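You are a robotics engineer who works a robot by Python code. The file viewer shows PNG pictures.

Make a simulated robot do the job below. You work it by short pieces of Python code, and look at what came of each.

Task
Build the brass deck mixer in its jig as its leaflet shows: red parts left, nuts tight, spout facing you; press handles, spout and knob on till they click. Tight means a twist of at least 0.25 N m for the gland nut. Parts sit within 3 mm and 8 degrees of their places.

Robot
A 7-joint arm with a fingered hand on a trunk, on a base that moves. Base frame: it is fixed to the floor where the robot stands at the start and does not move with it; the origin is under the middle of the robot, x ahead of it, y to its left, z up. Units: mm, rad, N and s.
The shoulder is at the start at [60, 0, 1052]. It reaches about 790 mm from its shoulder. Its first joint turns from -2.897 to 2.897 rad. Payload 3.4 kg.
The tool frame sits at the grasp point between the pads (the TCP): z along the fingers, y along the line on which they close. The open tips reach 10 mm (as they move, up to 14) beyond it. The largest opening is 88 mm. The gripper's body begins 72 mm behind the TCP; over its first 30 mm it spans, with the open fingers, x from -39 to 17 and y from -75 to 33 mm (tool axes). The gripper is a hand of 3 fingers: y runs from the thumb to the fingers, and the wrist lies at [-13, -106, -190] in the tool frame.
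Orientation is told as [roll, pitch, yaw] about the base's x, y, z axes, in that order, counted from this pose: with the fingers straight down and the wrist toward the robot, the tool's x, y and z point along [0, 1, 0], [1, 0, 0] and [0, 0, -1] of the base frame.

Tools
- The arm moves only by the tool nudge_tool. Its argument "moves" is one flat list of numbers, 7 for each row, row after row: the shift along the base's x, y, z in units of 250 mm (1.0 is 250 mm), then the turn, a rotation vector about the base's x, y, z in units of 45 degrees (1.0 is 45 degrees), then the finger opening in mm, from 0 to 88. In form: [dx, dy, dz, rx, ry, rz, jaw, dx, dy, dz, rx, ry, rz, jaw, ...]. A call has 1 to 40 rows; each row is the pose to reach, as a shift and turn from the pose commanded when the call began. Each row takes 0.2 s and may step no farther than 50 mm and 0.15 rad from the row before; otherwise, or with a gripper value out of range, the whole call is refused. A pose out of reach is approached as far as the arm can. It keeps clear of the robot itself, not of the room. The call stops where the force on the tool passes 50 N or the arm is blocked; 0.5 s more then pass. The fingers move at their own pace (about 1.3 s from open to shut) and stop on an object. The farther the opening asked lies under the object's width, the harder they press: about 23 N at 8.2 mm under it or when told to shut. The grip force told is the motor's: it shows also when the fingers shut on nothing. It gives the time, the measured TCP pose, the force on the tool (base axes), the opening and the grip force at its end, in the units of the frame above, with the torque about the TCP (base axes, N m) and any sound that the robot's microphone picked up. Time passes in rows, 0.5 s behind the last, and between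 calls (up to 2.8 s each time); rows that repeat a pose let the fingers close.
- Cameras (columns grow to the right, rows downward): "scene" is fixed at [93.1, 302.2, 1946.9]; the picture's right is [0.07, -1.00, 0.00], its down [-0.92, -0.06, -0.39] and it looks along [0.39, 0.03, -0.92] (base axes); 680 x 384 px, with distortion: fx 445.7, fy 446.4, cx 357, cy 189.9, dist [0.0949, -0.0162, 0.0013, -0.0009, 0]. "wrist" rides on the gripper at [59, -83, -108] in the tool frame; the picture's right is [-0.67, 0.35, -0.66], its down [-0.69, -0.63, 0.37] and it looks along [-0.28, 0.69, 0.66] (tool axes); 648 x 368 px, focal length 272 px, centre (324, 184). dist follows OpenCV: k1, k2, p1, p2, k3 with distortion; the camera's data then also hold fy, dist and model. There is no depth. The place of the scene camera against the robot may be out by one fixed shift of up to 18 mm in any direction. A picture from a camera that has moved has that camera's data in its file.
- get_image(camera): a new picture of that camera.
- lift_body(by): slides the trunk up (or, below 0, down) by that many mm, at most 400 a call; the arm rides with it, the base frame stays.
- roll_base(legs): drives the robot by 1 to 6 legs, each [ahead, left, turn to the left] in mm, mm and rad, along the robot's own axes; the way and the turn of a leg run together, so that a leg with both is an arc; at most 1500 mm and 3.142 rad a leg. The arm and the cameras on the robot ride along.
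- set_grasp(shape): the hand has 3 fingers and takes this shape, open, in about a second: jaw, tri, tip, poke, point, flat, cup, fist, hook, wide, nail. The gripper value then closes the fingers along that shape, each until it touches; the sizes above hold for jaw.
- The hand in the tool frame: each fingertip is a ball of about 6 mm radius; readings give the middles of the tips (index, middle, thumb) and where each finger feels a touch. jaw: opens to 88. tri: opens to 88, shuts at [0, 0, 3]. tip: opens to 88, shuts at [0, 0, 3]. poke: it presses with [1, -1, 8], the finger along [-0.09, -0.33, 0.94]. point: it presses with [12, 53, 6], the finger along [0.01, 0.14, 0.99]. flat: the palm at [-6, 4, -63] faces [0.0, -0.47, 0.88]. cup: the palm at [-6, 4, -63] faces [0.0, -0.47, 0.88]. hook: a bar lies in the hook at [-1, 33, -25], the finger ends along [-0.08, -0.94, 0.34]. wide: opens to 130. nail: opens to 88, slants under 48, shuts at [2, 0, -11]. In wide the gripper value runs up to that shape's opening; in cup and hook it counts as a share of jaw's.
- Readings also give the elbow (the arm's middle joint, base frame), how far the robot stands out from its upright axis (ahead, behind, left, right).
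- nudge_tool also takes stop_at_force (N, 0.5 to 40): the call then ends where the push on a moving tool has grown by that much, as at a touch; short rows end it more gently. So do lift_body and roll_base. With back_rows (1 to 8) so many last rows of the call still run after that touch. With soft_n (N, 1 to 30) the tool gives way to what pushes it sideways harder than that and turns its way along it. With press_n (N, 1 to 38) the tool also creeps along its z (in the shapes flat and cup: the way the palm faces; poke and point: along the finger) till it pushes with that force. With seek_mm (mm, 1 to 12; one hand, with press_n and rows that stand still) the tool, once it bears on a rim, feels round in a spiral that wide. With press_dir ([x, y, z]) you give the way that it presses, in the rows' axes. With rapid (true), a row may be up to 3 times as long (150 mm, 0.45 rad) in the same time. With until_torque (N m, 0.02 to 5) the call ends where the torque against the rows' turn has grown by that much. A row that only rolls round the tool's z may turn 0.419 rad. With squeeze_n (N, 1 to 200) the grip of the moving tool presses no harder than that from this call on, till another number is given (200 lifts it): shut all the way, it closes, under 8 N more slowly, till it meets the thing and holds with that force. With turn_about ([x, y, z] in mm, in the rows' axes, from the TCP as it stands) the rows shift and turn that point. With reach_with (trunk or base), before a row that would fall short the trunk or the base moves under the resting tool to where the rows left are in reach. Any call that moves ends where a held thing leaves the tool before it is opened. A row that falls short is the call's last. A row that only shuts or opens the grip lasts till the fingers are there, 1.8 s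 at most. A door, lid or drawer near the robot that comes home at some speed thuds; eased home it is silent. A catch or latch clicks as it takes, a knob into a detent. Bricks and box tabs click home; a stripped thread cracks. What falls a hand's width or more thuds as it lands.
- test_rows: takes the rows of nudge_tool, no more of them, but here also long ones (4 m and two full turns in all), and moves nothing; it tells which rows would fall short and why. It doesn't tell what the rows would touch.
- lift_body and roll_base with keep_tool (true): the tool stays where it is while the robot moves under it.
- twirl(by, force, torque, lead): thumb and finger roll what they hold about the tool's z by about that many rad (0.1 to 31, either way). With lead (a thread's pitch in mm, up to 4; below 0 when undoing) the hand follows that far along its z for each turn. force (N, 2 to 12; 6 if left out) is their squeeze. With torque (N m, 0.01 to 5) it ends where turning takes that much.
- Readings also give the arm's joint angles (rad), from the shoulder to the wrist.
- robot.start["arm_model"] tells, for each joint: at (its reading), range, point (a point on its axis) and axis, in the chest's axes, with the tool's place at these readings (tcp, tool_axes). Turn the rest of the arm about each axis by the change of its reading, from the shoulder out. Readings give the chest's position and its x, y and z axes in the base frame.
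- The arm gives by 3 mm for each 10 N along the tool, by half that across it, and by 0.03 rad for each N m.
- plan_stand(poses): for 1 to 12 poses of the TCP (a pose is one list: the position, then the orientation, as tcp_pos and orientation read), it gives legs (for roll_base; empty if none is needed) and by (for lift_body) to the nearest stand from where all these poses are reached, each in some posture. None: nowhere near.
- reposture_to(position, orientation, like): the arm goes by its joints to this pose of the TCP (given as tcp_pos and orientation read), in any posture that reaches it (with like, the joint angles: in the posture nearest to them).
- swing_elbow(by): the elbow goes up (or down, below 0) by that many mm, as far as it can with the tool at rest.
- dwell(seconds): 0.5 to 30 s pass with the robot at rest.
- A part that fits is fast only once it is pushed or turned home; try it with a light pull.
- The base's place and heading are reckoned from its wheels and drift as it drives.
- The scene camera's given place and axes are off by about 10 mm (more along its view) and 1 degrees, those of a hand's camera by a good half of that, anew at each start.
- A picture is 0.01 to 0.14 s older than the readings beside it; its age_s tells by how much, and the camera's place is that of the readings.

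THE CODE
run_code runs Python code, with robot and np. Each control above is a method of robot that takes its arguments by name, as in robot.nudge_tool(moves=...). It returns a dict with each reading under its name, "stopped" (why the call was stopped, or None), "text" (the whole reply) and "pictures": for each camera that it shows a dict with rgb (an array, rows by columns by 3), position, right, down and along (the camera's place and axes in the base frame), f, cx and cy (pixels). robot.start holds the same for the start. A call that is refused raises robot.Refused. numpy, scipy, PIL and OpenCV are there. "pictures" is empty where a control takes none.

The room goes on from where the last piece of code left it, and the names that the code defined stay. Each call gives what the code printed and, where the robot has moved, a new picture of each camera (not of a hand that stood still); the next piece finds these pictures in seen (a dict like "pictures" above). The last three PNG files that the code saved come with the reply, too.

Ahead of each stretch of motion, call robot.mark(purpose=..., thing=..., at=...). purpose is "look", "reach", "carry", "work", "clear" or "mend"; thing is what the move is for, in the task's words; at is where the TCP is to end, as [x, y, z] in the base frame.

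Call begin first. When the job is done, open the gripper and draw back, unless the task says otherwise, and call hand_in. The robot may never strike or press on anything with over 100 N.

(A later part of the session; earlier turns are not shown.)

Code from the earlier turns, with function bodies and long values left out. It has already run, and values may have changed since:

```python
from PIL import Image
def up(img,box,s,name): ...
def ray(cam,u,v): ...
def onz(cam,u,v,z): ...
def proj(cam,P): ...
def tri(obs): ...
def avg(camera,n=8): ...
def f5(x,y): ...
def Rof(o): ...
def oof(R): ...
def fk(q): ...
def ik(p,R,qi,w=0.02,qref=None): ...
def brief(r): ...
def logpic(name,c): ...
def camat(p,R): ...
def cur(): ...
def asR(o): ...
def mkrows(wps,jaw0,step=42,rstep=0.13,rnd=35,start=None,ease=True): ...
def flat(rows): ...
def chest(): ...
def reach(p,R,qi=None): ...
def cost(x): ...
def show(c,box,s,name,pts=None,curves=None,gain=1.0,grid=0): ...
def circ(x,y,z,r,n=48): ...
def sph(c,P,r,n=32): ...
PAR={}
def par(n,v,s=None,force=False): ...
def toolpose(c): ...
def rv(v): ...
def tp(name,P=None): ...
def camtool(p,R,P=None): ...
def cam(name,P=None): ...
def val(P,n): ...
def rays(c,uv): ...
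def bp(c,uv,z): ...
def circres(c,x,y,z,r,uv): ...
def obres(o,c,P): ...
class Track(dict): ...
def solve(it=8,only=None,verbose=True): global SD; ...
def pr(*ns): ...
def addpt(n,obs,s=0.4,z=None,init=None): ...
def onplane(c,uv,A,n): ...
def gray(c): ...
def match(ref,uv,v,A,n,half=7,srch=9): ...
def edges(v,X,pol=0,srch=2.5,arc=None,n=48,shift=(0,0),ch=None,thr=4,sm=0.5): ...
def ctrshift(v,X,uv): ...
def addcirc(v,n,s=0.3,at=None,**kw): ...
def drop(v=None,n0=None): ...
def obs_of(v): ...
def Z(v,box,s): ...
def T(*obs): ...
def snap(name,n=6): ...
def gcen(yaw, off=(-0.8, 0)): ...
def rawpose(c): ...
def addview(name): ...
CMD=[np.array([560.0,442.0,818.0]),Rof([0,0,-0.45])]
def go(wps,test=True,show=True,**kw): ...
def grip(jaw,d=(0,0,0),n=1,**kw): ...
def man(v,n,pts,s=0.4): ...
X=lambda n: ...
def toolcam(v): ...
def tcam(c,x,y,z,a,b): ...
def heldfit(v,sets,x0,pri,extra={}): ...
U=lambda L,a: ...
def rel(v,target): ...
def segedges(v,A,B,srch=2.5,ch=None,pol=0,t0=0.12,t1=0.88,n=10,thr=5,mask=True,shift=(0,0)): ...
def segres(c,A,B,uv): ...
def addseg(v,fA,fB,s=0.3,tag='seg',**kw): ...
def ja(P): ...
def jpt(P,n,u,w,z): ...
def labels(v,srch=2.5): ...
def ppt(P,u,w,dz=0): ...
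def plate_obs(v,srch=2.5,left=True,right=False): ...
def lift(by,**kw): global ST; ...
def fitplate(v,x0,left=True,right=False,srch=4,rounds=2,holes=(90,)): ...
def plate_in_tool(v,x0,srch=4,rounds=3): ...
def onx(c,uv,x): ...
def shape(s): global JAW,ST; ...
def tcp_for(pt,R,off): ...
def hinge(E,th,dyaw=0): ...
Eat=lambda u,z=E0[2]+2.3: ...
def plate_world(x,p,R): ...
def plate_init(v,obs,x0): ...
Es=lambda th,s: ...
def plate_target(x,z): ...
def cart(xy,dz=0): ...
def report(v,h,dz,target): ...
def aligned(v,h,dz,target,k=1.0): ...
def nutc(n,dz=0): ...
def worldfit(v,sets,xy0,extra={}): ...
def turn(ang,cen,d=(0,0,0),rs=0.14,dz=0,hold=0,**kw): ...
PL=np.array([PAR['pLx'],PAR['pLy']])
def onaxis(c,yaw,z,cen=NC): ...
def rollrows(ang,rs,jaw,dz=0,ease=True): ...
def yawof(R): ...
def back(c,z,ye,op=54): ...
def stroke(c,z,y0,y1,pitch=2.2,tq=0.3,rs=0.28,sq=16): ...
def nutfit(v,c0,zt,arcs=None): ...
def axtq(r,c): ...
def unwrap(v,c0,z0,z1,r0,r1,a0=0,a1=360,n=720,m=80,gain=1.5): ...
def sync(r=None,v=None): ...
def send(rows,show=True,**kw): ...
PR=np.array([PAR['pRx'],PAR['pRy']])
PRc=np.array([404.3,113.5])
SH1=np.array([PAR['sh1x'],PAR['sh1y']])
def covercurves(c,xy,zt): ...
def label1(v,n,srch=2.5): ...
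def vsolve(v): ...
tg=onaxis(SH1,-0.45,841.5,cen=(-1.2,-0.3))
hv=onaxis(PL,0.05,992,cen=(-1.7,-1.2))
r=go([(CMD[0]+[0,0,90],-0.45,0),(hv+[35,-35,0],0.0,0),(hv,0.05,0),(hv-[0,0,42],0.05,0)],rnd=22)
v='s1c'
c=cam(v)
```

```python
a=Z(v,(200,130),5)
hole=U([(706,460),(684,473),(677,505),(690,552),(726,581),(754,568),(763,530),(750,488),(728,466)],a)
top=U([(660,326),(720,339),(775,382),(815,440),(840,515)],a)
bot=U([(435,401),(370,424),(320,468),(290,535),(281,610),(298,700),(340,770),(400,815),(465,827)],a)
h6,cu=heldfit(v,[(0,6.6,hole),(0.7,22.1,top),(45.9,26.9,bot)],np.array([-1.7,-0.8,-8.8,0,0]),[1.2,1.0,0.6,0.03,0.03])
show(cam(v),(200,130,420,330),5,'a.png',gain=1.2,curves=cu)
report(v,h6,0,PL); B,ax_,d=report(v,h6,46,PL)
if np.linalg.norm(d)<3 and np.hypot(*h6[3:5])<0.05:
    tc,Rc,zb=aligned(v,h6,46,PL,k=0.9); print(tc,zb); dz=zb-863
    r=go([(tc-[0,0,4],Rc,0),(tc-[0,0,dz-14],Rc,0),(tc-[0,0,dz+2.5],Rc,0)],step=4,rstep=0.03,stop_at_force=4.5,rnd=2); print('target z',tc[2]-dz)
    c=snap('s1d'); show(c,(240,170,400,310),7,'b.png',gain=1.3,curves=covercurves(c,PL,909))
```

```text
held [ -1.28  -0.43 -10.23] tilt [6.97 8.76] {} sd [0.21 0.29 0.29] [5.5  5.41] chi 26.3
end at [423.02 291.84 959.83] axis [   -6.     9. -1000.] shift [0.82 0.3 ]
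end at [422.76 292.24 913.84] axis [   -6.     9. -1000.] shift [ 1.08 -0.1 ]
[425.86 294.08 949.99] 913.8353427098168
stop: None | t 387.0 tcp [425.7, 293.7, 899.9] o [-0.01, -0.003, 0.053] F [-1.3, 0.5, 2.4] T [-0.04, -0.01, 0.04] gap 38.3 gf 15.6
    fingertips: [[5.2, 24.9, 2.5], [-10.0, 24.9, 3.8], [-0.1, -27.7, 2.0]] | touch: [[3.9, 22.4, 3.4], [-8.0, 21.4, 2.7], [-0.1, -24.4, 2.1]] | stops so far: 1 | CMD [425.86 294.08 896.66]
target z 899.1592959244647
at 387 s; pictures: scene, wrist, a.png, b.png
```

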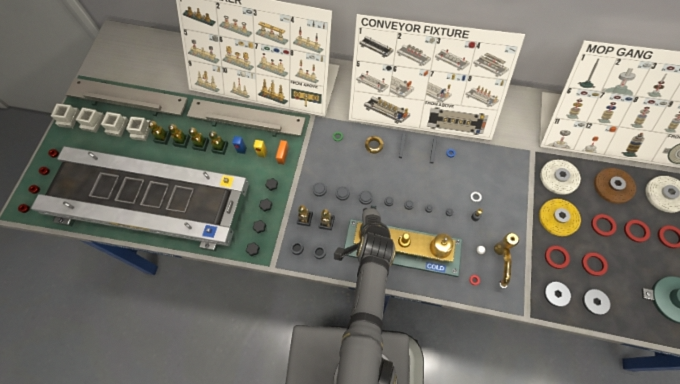

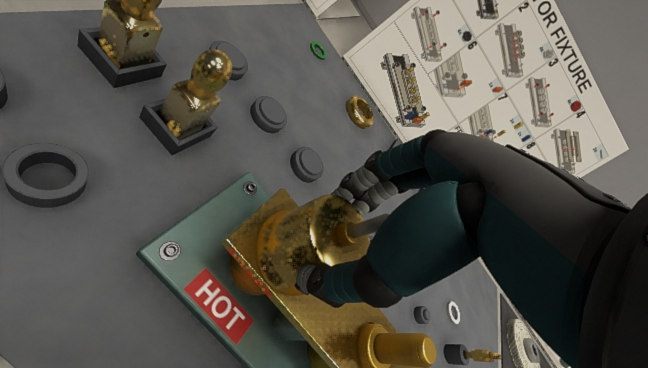

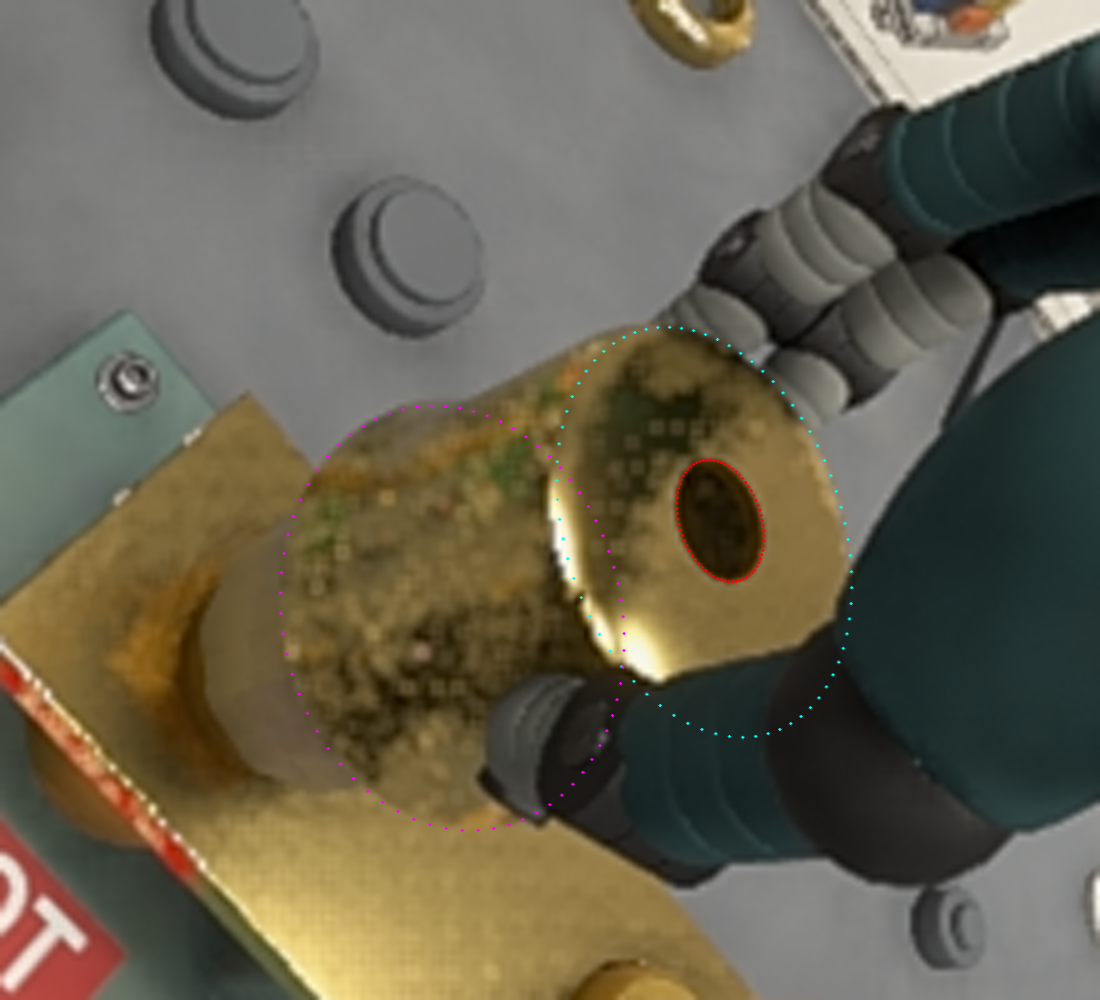

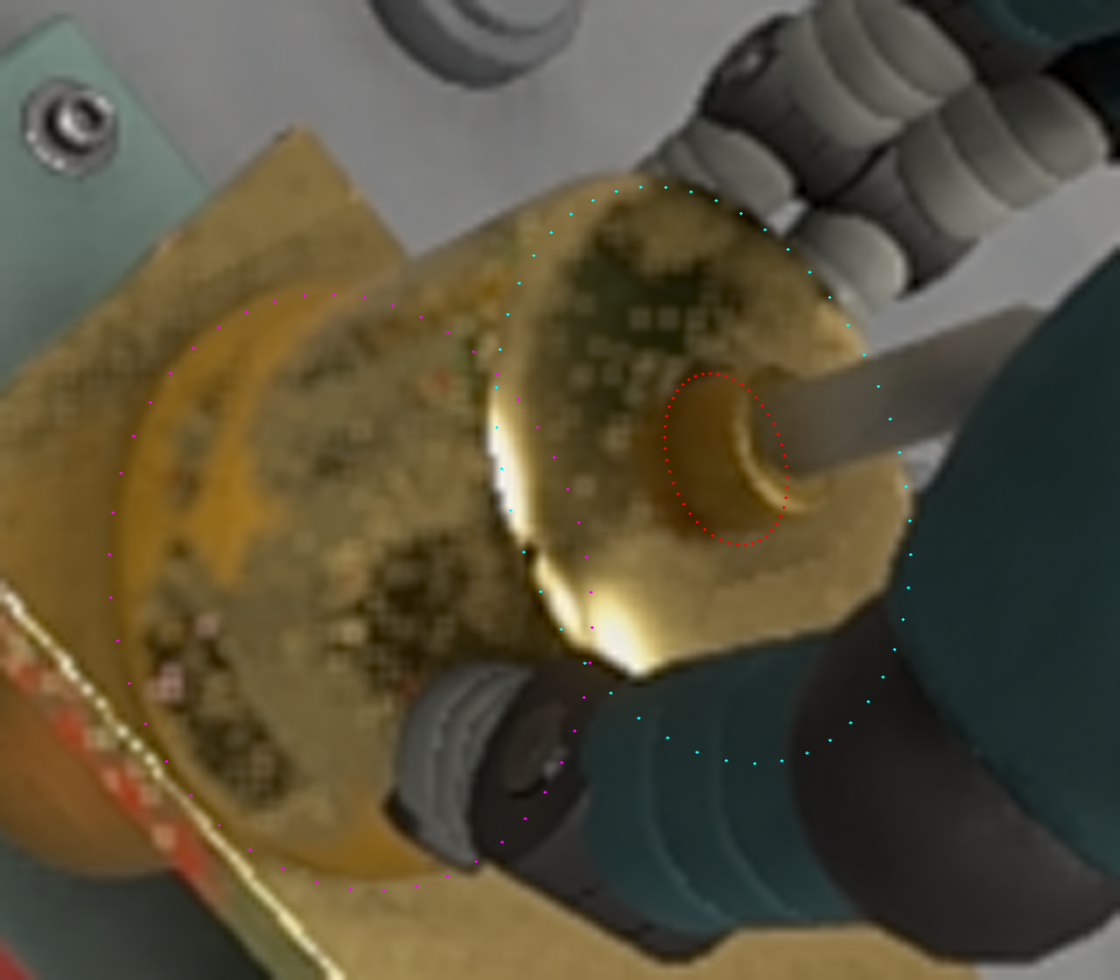

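```python
ims=[]
for v in ['s1c','s1d','n1u','n2d']:
    c=cam(v); u=proj(c,[713,297,810])[0]; print(v,u); box=(int(u[0])-32,int(u[1])-32,int(u[0])+32,int(u[1])+32)
    show(c,box,7,'t.png',gain=1.3,curves=[proj(c,circ(713,297,804.5,24)),proj(c,circ(713,297,815,14))]); ims.append(np.array(Image.open('t.png')))
Image.fromarray(np.hstack(ims)).save('t.png')
```

```text
s1c [337.33 127.47]
s1d [359.4  111.41]
n1u [449.53 308.04]
n2d [459.3  322.06]
at 387 s; pictures: t.png
```

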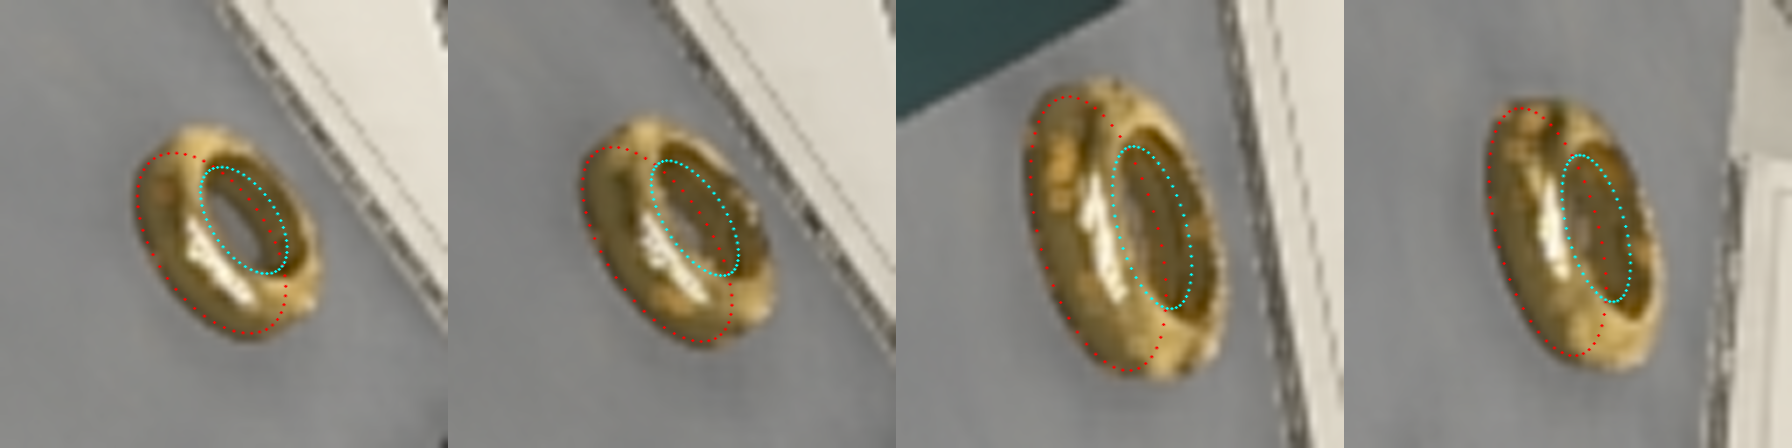

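```python
BR=np.array([714.,297.])
hv=onaxis(BR,0.03,842,cen=(-1.5,-0.3))
wp=[(np.r_[CMD[0][:2]+[-1,-1],968],0.05,62),(np.r_[620,297,930],0.03,66),(hv+[0,0,40],0.03,66),(hv,0.03,66)]
robot.mark(purpose='clear',thing='left cover',at=[PL[0],PL[1],965])
r=grip(62)
robot.mark(purpose='reach',thing='brass ring',at=[BR[0],BR[1],814])
r=go(wp,rnd=28)
c=snap('bra'); print(tp('bra')[0])
show(c,(220,200,350,320),8,'a.png',gain=1.3,curves=[proj(c,circ(*BR,804.5,25.5)),proj(c,circ(*BR,817.5,16.5))])
```

```text
stop: None | t 388.8 tcp [425.6, 293.7, 900.1] o [-0.01, -0.001, 0.053] F [0.7, -0.7, -0.1] T [0.0, 0.01, 0.02] gap 61.4 gf 0.0
    mean force: [-0.24, 0.16, -0.17] | fingertips: [[4.9, 36.8, 3.3], [-10.1, 37.5, 3.7], [-0.1, -37.2, 1.7]] | stops so far: 1 | CMD [425.86 294.08 896.66]
stop: None | t 391.7 tcp [714.5, 297.7, 842.8] o [-0.002, 0.0, 0.032] F [-0.6, -0.3, 0.2] T [-0.01, -0.04, -0.01] gap 64.6 gf 0.2
    fingertips: [[4.4, 39.0, 3.5], [-9.7, 38.3, 4.0], [0.1, -39.1, 1.9]] | stops so far: 1 | CMD [714.25 298.51 842.  ]
[714.32 297.81 842.38]
at 392 s; pictures: scene, wrist, a.png
```

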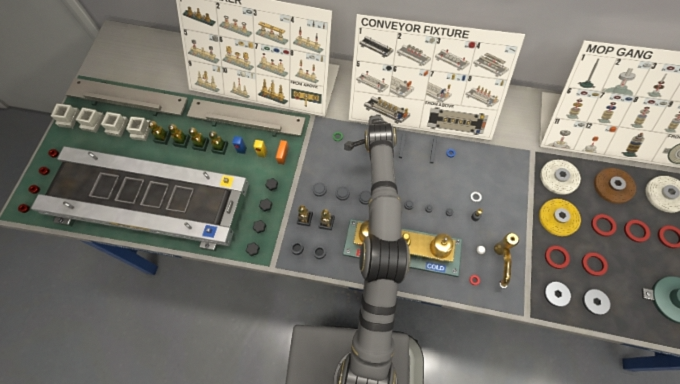

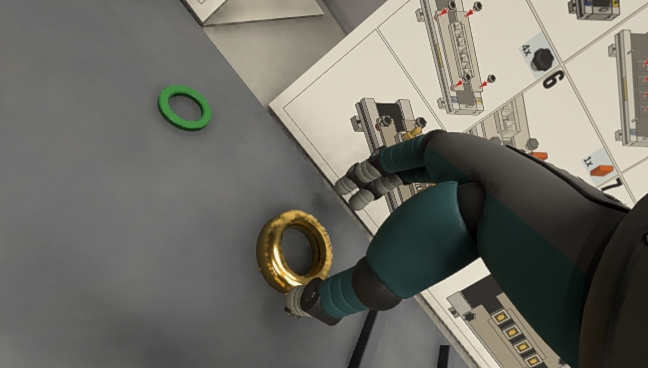

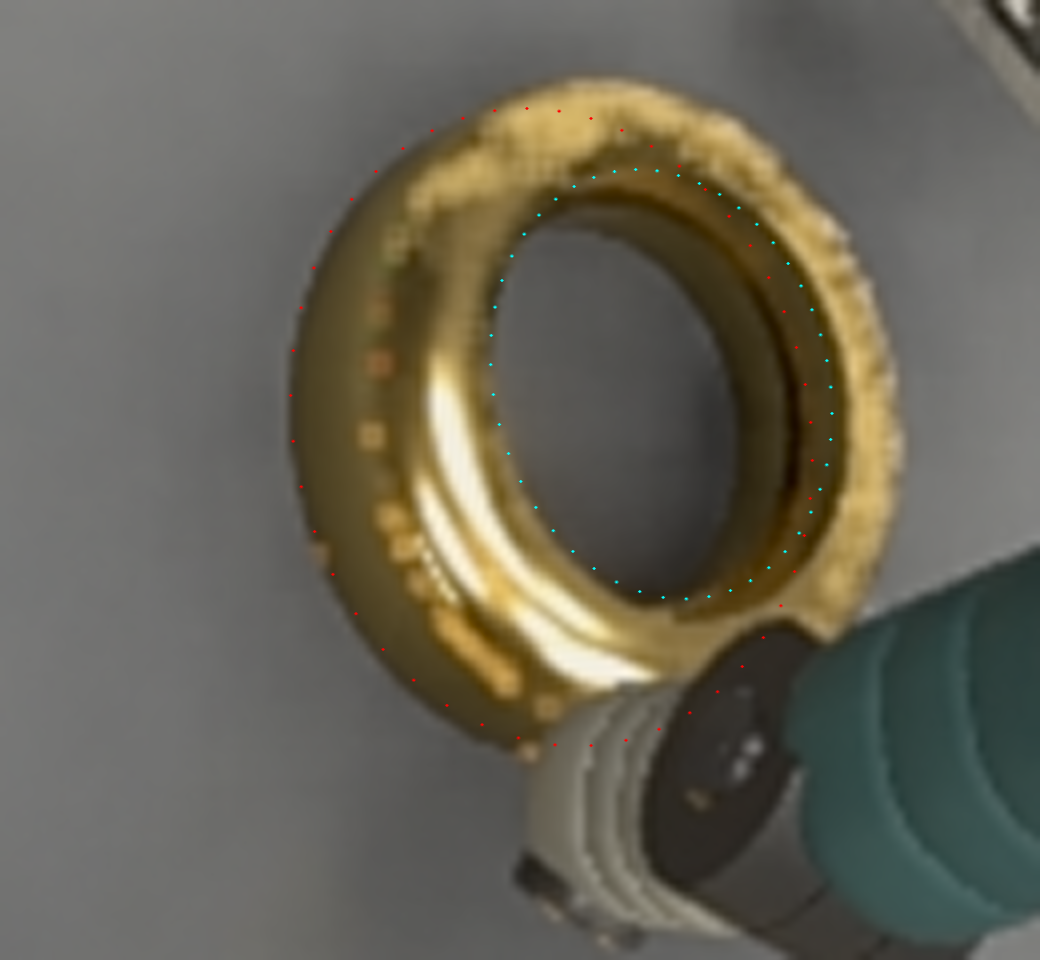

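```python
c=cam('bra'); print('leaflet foot',bp(c,[[271,107],[420,299]],803))
a=Z('bra',(220,200),8)
x,cu=worldfit('bra',[(804.5,'rb',U([(400,152),(335,235),(298,330),(290,420),(312,545),(365,640),(440,712),(510,750)],a)),(804.5,'ri',U([(560,226),(620,240),(690,295),(730,380),(737,470),(715,550)],a)),('zm','ri',U([(620,192),(700,228),(770,320),(795,420),(785,520)],a))],BR,extra={'rb':(25.7,1),'ri':(16,2),'zm':(812,4)})
BR=x[:2]
ims=[]
prof=[(0,25.7),(6,25.7),(10,23.5),(13,19)]
for v,s,w in [('bra',7,50),('n1u',14,25)]:
    c=cam(v); u=proj(c,[*BR,810])[0]; box=(int(u[0])-w,int(u[1])-w,int(u[0])+w,int(u[1])+w)
    show(c,box,s,'t.png',gain=1.3,curves=[proj(c,circ(*BR,804.5+z_,r_,n=60)) for z_,r_ in prof]); ims.append(np.array(Image.open('t.png')))
Image.fromarray(np.hstack(ims)).save('t.png')
```

```text
leaflet foot [[796.55 374.9  803.  ]
 [771.77 158.87 803.  ]]
world [713.68 296.12] {'rb': 25.98, 'ri': 16.56, 'zm': 812.37} sd [0.27 0.19 0.26 0.25 0.26] chi 15.4
at 392 s; pictures: t.png
```

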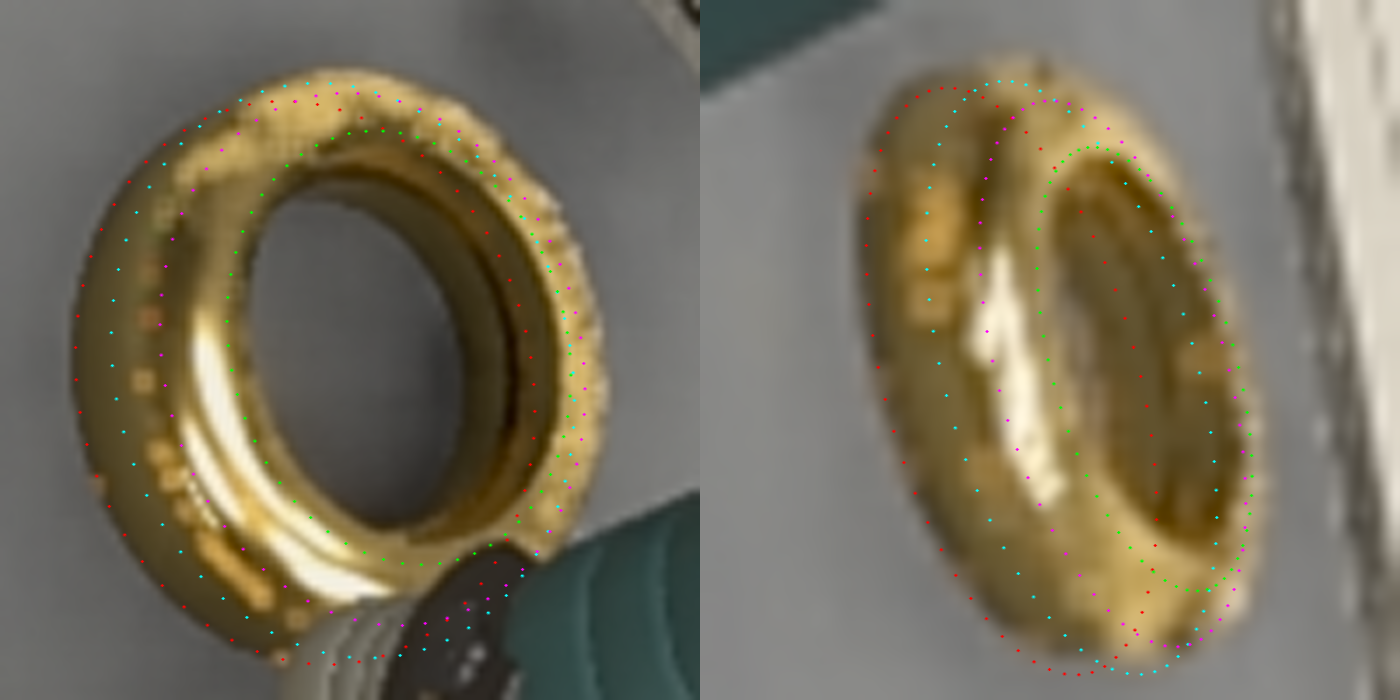

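```python
tg=onaxis(BR,0.03,811.5,cen=(-1.2,-0.3))
p1=rel('bra',tg)
r=go([(p1+[0,0,9],0.03,62)],step=20); assert not r['stopped']
r=go([(p1,0.03,62)],step=2,stop_at_force=2,ease=False)
c=snap('brb'); show(c,(240,170,400,320),6,'a.png',gain=1.3,curves=[proj(c,circ(*BR,804.5,26))])
```

```text
stop: None | t 392.6 tcp [714.7, 298.8, 819.5] o [-0.004, 0.0, 0.032] F [0.1, 0.6, 0.9] T [0.03, -0.02, 0.03] gap 61.6 gf 0.1
    fingertips: [[5.2, 37.2, 3.2], [-10.3, 36.9, 3.8], [0.0, -36.1, 2.2]] | stops so far: 1 | CMD [713.88 298.02 820.12]
stop: stopped in row 5: the force on the tool changed by as much as was asked; the commanded pose now lies on the row's line, as far along as the tool got | t 394.4 tcp [713.9, 298.4, 812.4] o [-0.005, -0.005, 0.029] F [0.7, -0.5, 1.3] T [-0.01, -0.04, 0.0] gap 61.9 gf 0.0
    fingertips: [[5.2, 37.2, 3.2], [-9.1, 37.1, 2.7], [-1.0, -38.0, 2.6]] | touch: [-, [-6.6, 37.5, 9.7], -] | stops so far: 1 | CMD [713.88 298.02 812.38]
at 394 s; pictures: scene, wrist, a.png
```

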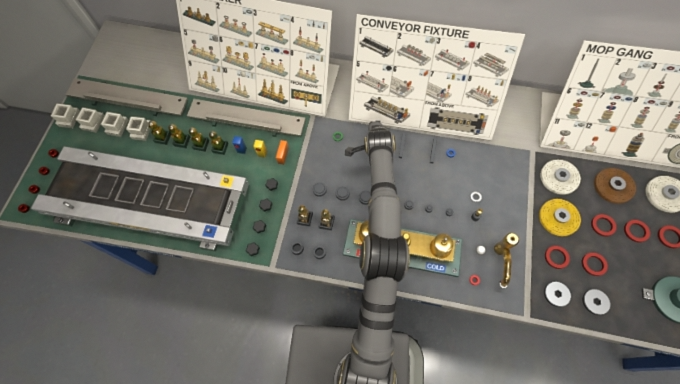

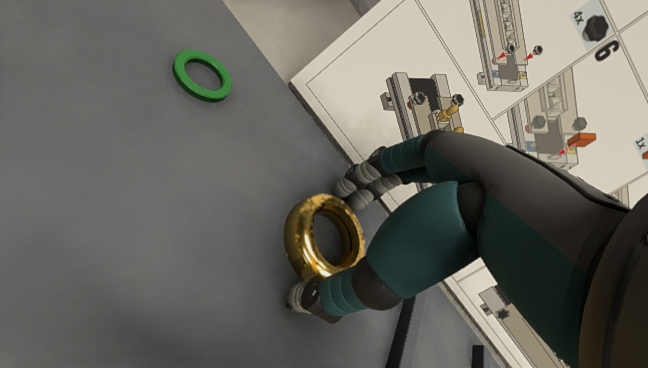

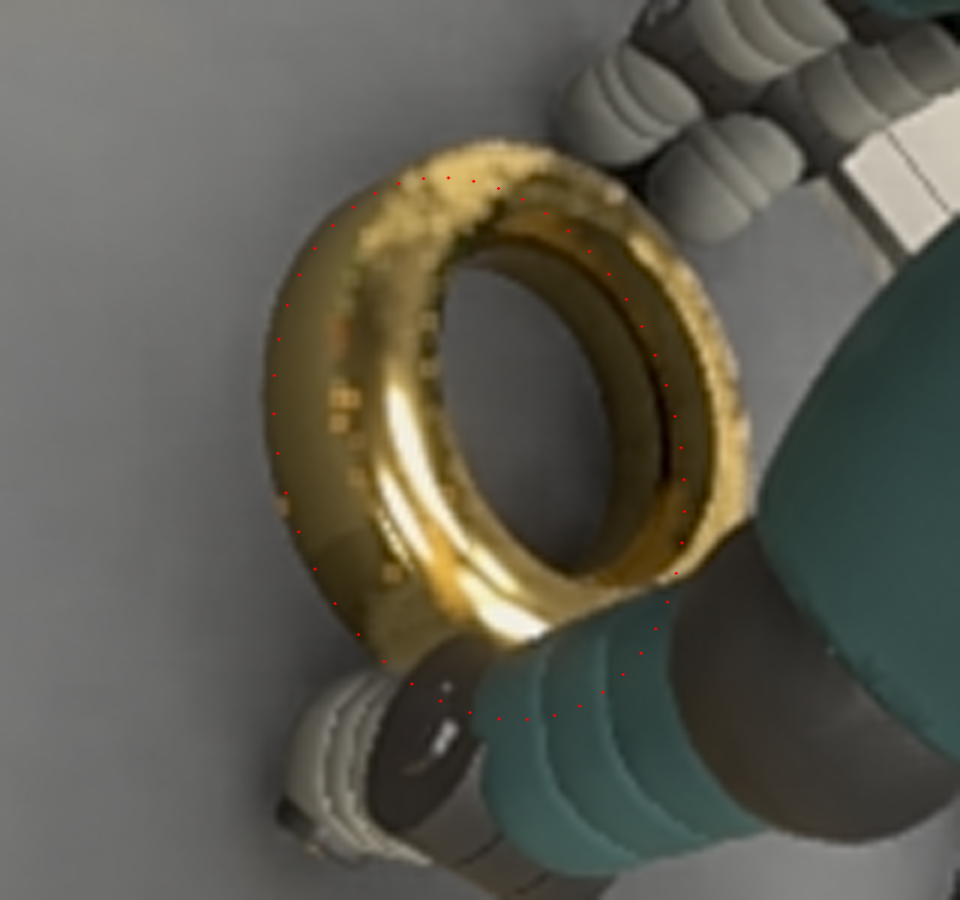

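```python
r=grip(0,d=(0,0,0.4),squeeze_n=12); assert not r['stopped'] and r['finger_gap']>38
PM=np.array([PAR['pMx'],PAR['pMy']]); print(PM)
robot.mark(purpose='carry',thing='brass ring',at=[PM[0],PM[1],872])
hv=onaxis(PM,-0.15,921,cen=(-1.5,-0.5))
r=go([(CMD[0]+[0,0,60],0.03,0),(hv+[70,12,25],-0.15,0),(hv+[0,0,14],-0.15,0),(hv,-0.15,0)],rnd=25)
v='brc'; c=snap(v); show(c,(230,160,420,330),5,'a.png',gain=1.2,curves=[proj(c,circ(*PM,904,8.2)),proj(c,circ(*PM,869,14))])
```

```text
stop: None | t 395.9 tcp [714.1, 298.2, 812.8] o [0.001, -0.002, 0.032] F [-0.1, 1.2, 0.3] T [0.01, -0.01, 0.02] gap 44.8 gf 11.7
    fingertips: [[5.1, 28.1, 3.5], [-10.1, 28.3, 3.7], [-0.7, -31.0, 3.0]] | touch: [[4.2, 25.0, 3.0], [-9.0, 23.6, 2.9], [0.0, -26.3, 3.7]] | stops so far: 1 | CMD [713.88 298.02 812.78]
[414.   202.93]
stop: None | t 398.7 tcp [413.8, 204.0, 922.5] o [0.004, 0.001, -0.146] F [0.4, -0.7, -1.1] T [0.02, -0.01, 0.0] gap 43.1 gf 11.7
    fingertips: [[4.4, 27.6, 4.5], [-9.2, 27.6, 4.1], [-0.7, -31.0, 3.0]] | touch: [[3.6, 24.8, 3.7], [-7.9, 23.7, 4.5], [-0.4, -26.3, 2.8]] | stops so far: 1 | CMD [414.72 204.33 921.  ]
at 399 s; pictures: scene, wrist, a.png
```

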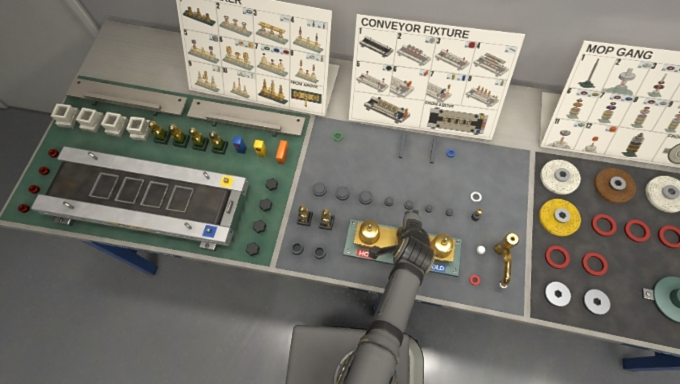

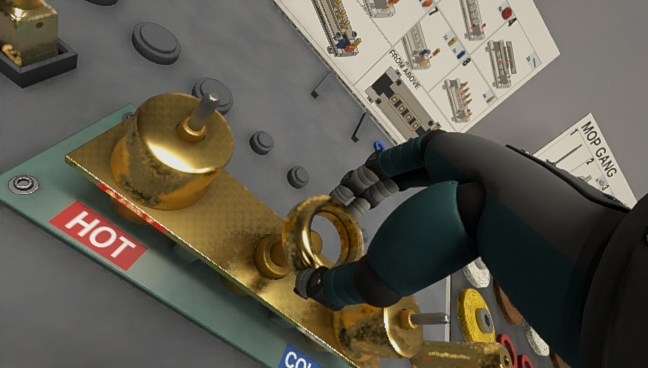

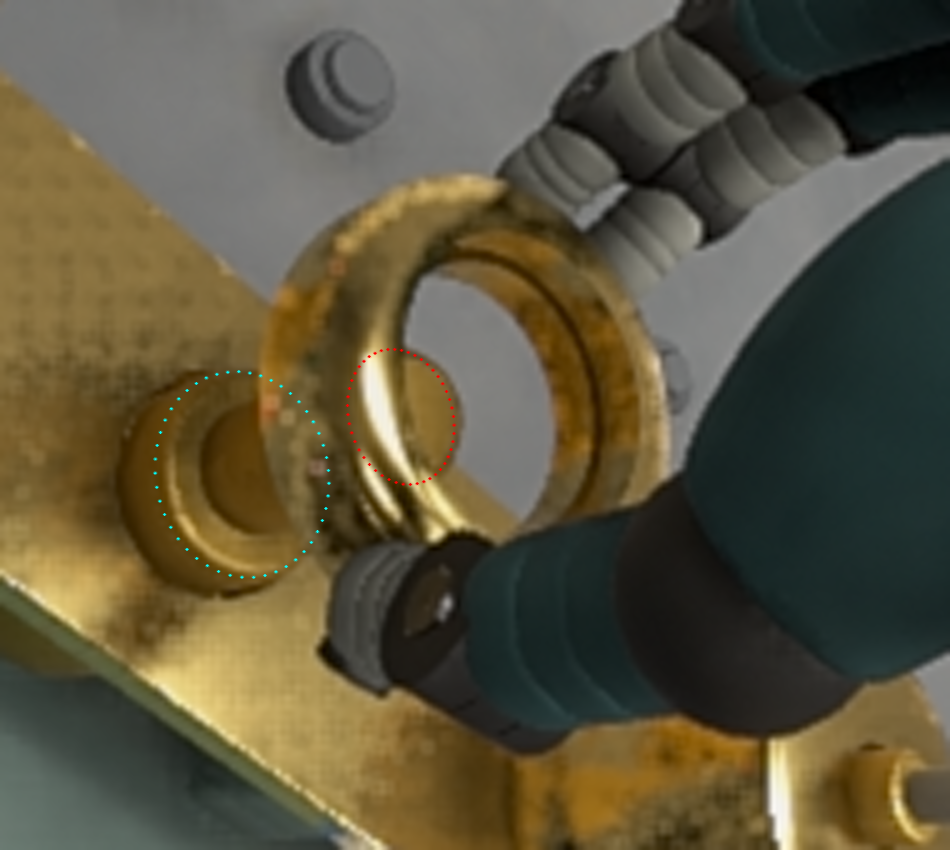

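```python
label1(v,'hot'); vsolve(v)
a=Z(v,(230,160),5)
h7,cu=heldfit(v,[(0,26.0,U([(335,228),(290,275),(265,335),(261,395),(275,480),(305,550)],a)),(0,16.56,U([(445,272),(485,288),(530,340),(555,420),(550,480),(525,525)],a)),(-7.9,16.56,U([(470,252),(520,272),(570,325),(598,400),(597,470),(575,518)],a))],np.array([-1.5,-1,8.5,0,0]),[1.5,1.2,0.8,0.03,0.03])
show(cam(v),(230,160,420,330),5,'a.png',gain=1.2,curves=cu+[proj(cam(v),circ(*PM,869,14))])
B,ax_,d=report(v,h7,0,PM)
if np.linalg.norm(d)<3 and np.hypot(*h7[3:5])<0.06:
    tc,Rc,zb=aligned(v,h7,0,PM,k=0.5); print(tc,zb); dz=zb-863
    r=go([(tc-[0,0,6],Rc,0),(tc-[0,0,dz+2],Rc,0)],step=5,rstep=0.03,stop_at_force=2.5,rnd=2); print('target z',tc[2]-dz)
    c=snap('brd'); show(c,(240,170,400,310),7,'b.png',gain=1.3,curves=[proj(c,circ(*PM,863,26)),proj(c,circ(*PM,869,14))])
```

```text
brc [413.4  203.45 922.69] [   3.93    1.78 -146.43] CMD [414.72 204.33 921.  ]
held [-1.16 -0.66  9.21] tilt [-44.58  16.86] {} sd [0.29 0.4  0.51] [ 9.75 10.48] chi 25.3
end at [412.57 202.44 913.47] axis [  45.   14. -999.] shift [1.43 0.49]
[416.35 204.89 920.97] 913.4741237235511
stop: stopped in row 12: the force on the tool changed by as much as was asked; the commanded pose now lies on the row's line, as far along as the tool got | t 401.8 tcp [413.8, 204.8, 874.1] o [-0.013, 0.022, -0.146] F [0.7, 0.0, -0.2] T [-0.01, 0.03, 0.02] gap 43.8 gf 11.3
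    fingertips: [[4.4, 27.6, 4.5], [-9.2, 27.6, 4.1], [-0.7, -31.0, 3.0]] | touch: [[3.8, 25.1, 3.9], [-8.4, 23.5, 3.8], [0.2, -26.4, 2.8]] | stops so far: 1 | CMD [416.35 204.89 874.11]
target z 870.4972142197877
at 402 s; pictures: scene, wrist, a.png, b.png
```

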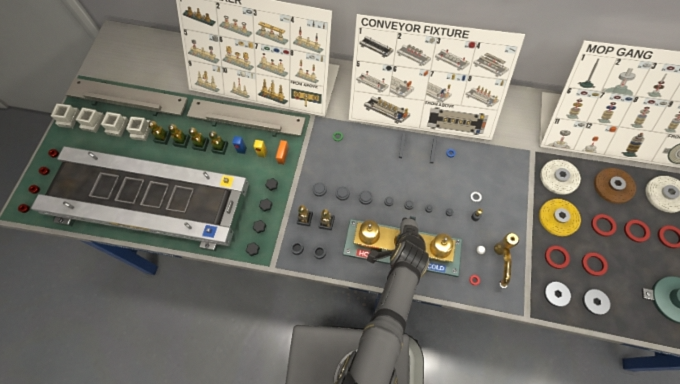

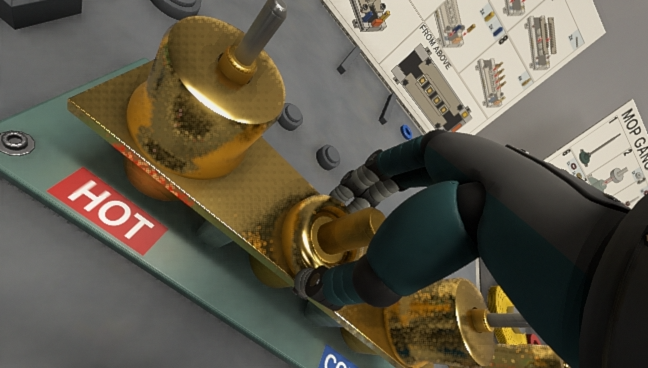

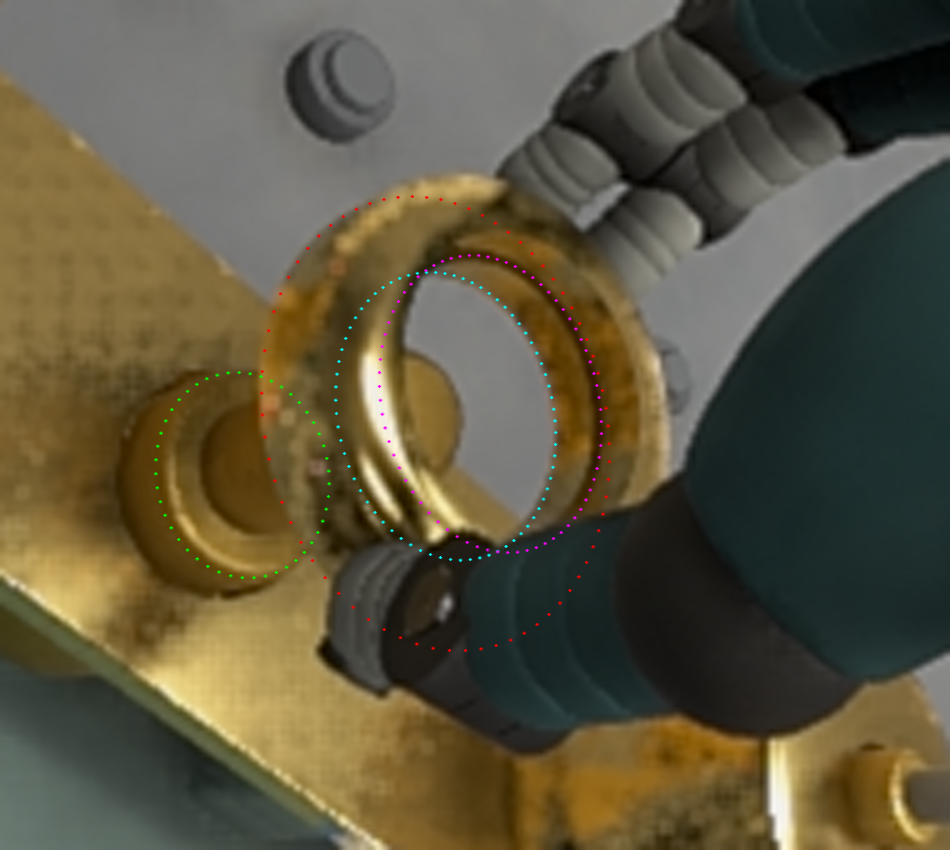

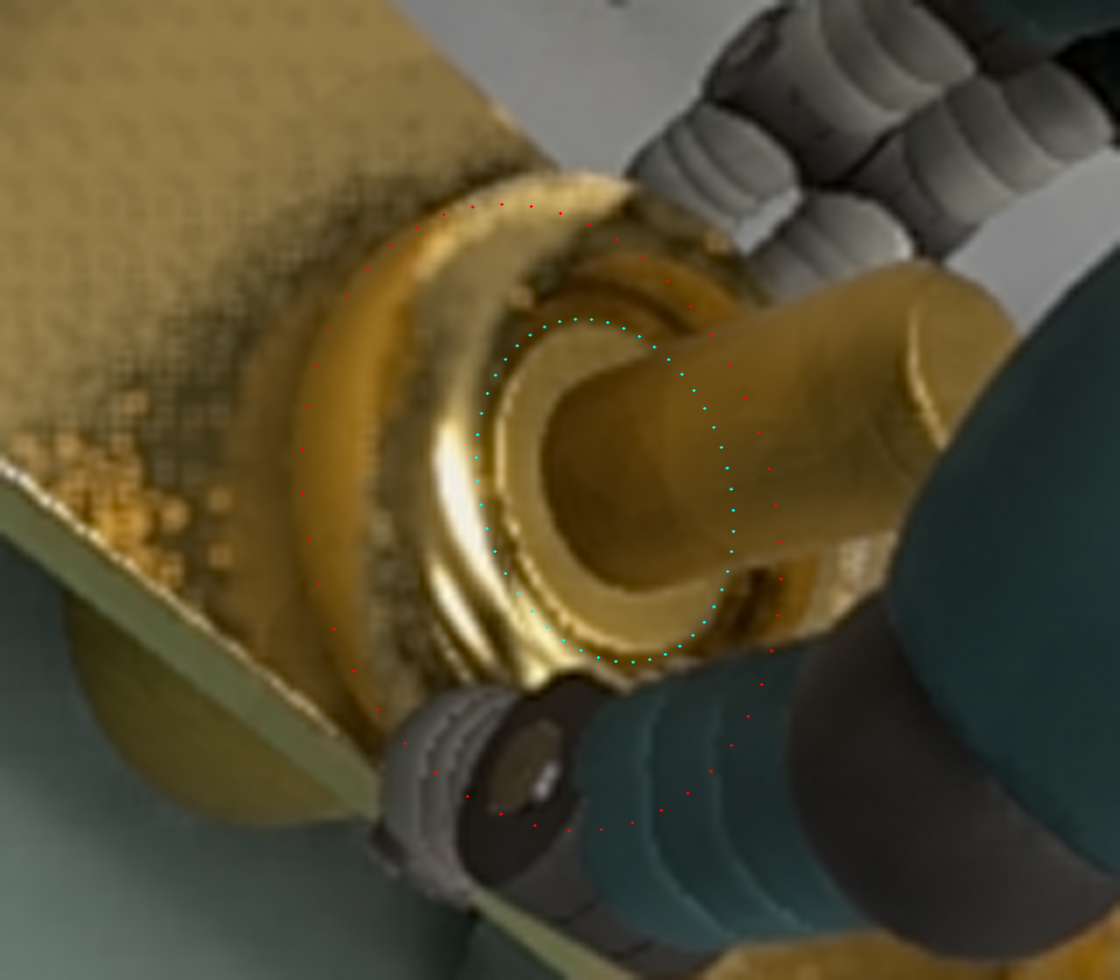

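```python
robot.mark(purpose='clear',thing='brass ring',at=[PM[0],PM[1],960])
r=grip(60)
c=snap('bre'); show(c,(240,170,400,310),7,'b.png',gain=1.3,curves=[proj(c,circ(*PM,863,26)),proj(c,circ(*PM,869,14))])
ims=[]
for v,n,w in [('brb','green',36),('s1a','blue',36),('n2b','white',48),('n2e','red',48)]:
    c=cam(v); xy=[PAR[n+'x'],PAR[n+'y']]; u=proj(c,[*xy,807])[0]; box=(max(0,int(u[0])-w),min(368-2*w,int(u[1])-w),max(0,int(u[0])-w)+2*w,min(368-2*w,int(u[1])-w)+2*w); print(v,box)
    show(c,box,576//(2*w),'t.png',gain=1.2); ims.append(np.array(Image.open('t.png')))
Image.fromarray(np.vstack([np.hstack(ims[:2]),np.hstack(ims[2:])])).save('t.png')
```

```text
stop: None | t 403.0 tcp [416.1, 204.7, 872.6] o [-0.013, 0.021, -0.146] F [0.0, -0.5, -0.6] T [-0.01, 0.04, 0.02] gap 61.5 gf 0.0
    mean force: [0.0, 0.16, 0.2] | fingertips: [[5.0, 35.8, 4.3], [-9.1, 36.1, 4.3], [0.0, -37.6, 3.1]] | stops so far: 1 | CMD [416.35 204.89 874.11]
brb (167, 40, 239, 112)
s1a (138, 141, 210, 213)
n2b (112, 142, 208, 238)
n2e (0, 272, 96, 368)
at 403 s; pictures: scene, wrist, b.png, t.png
```

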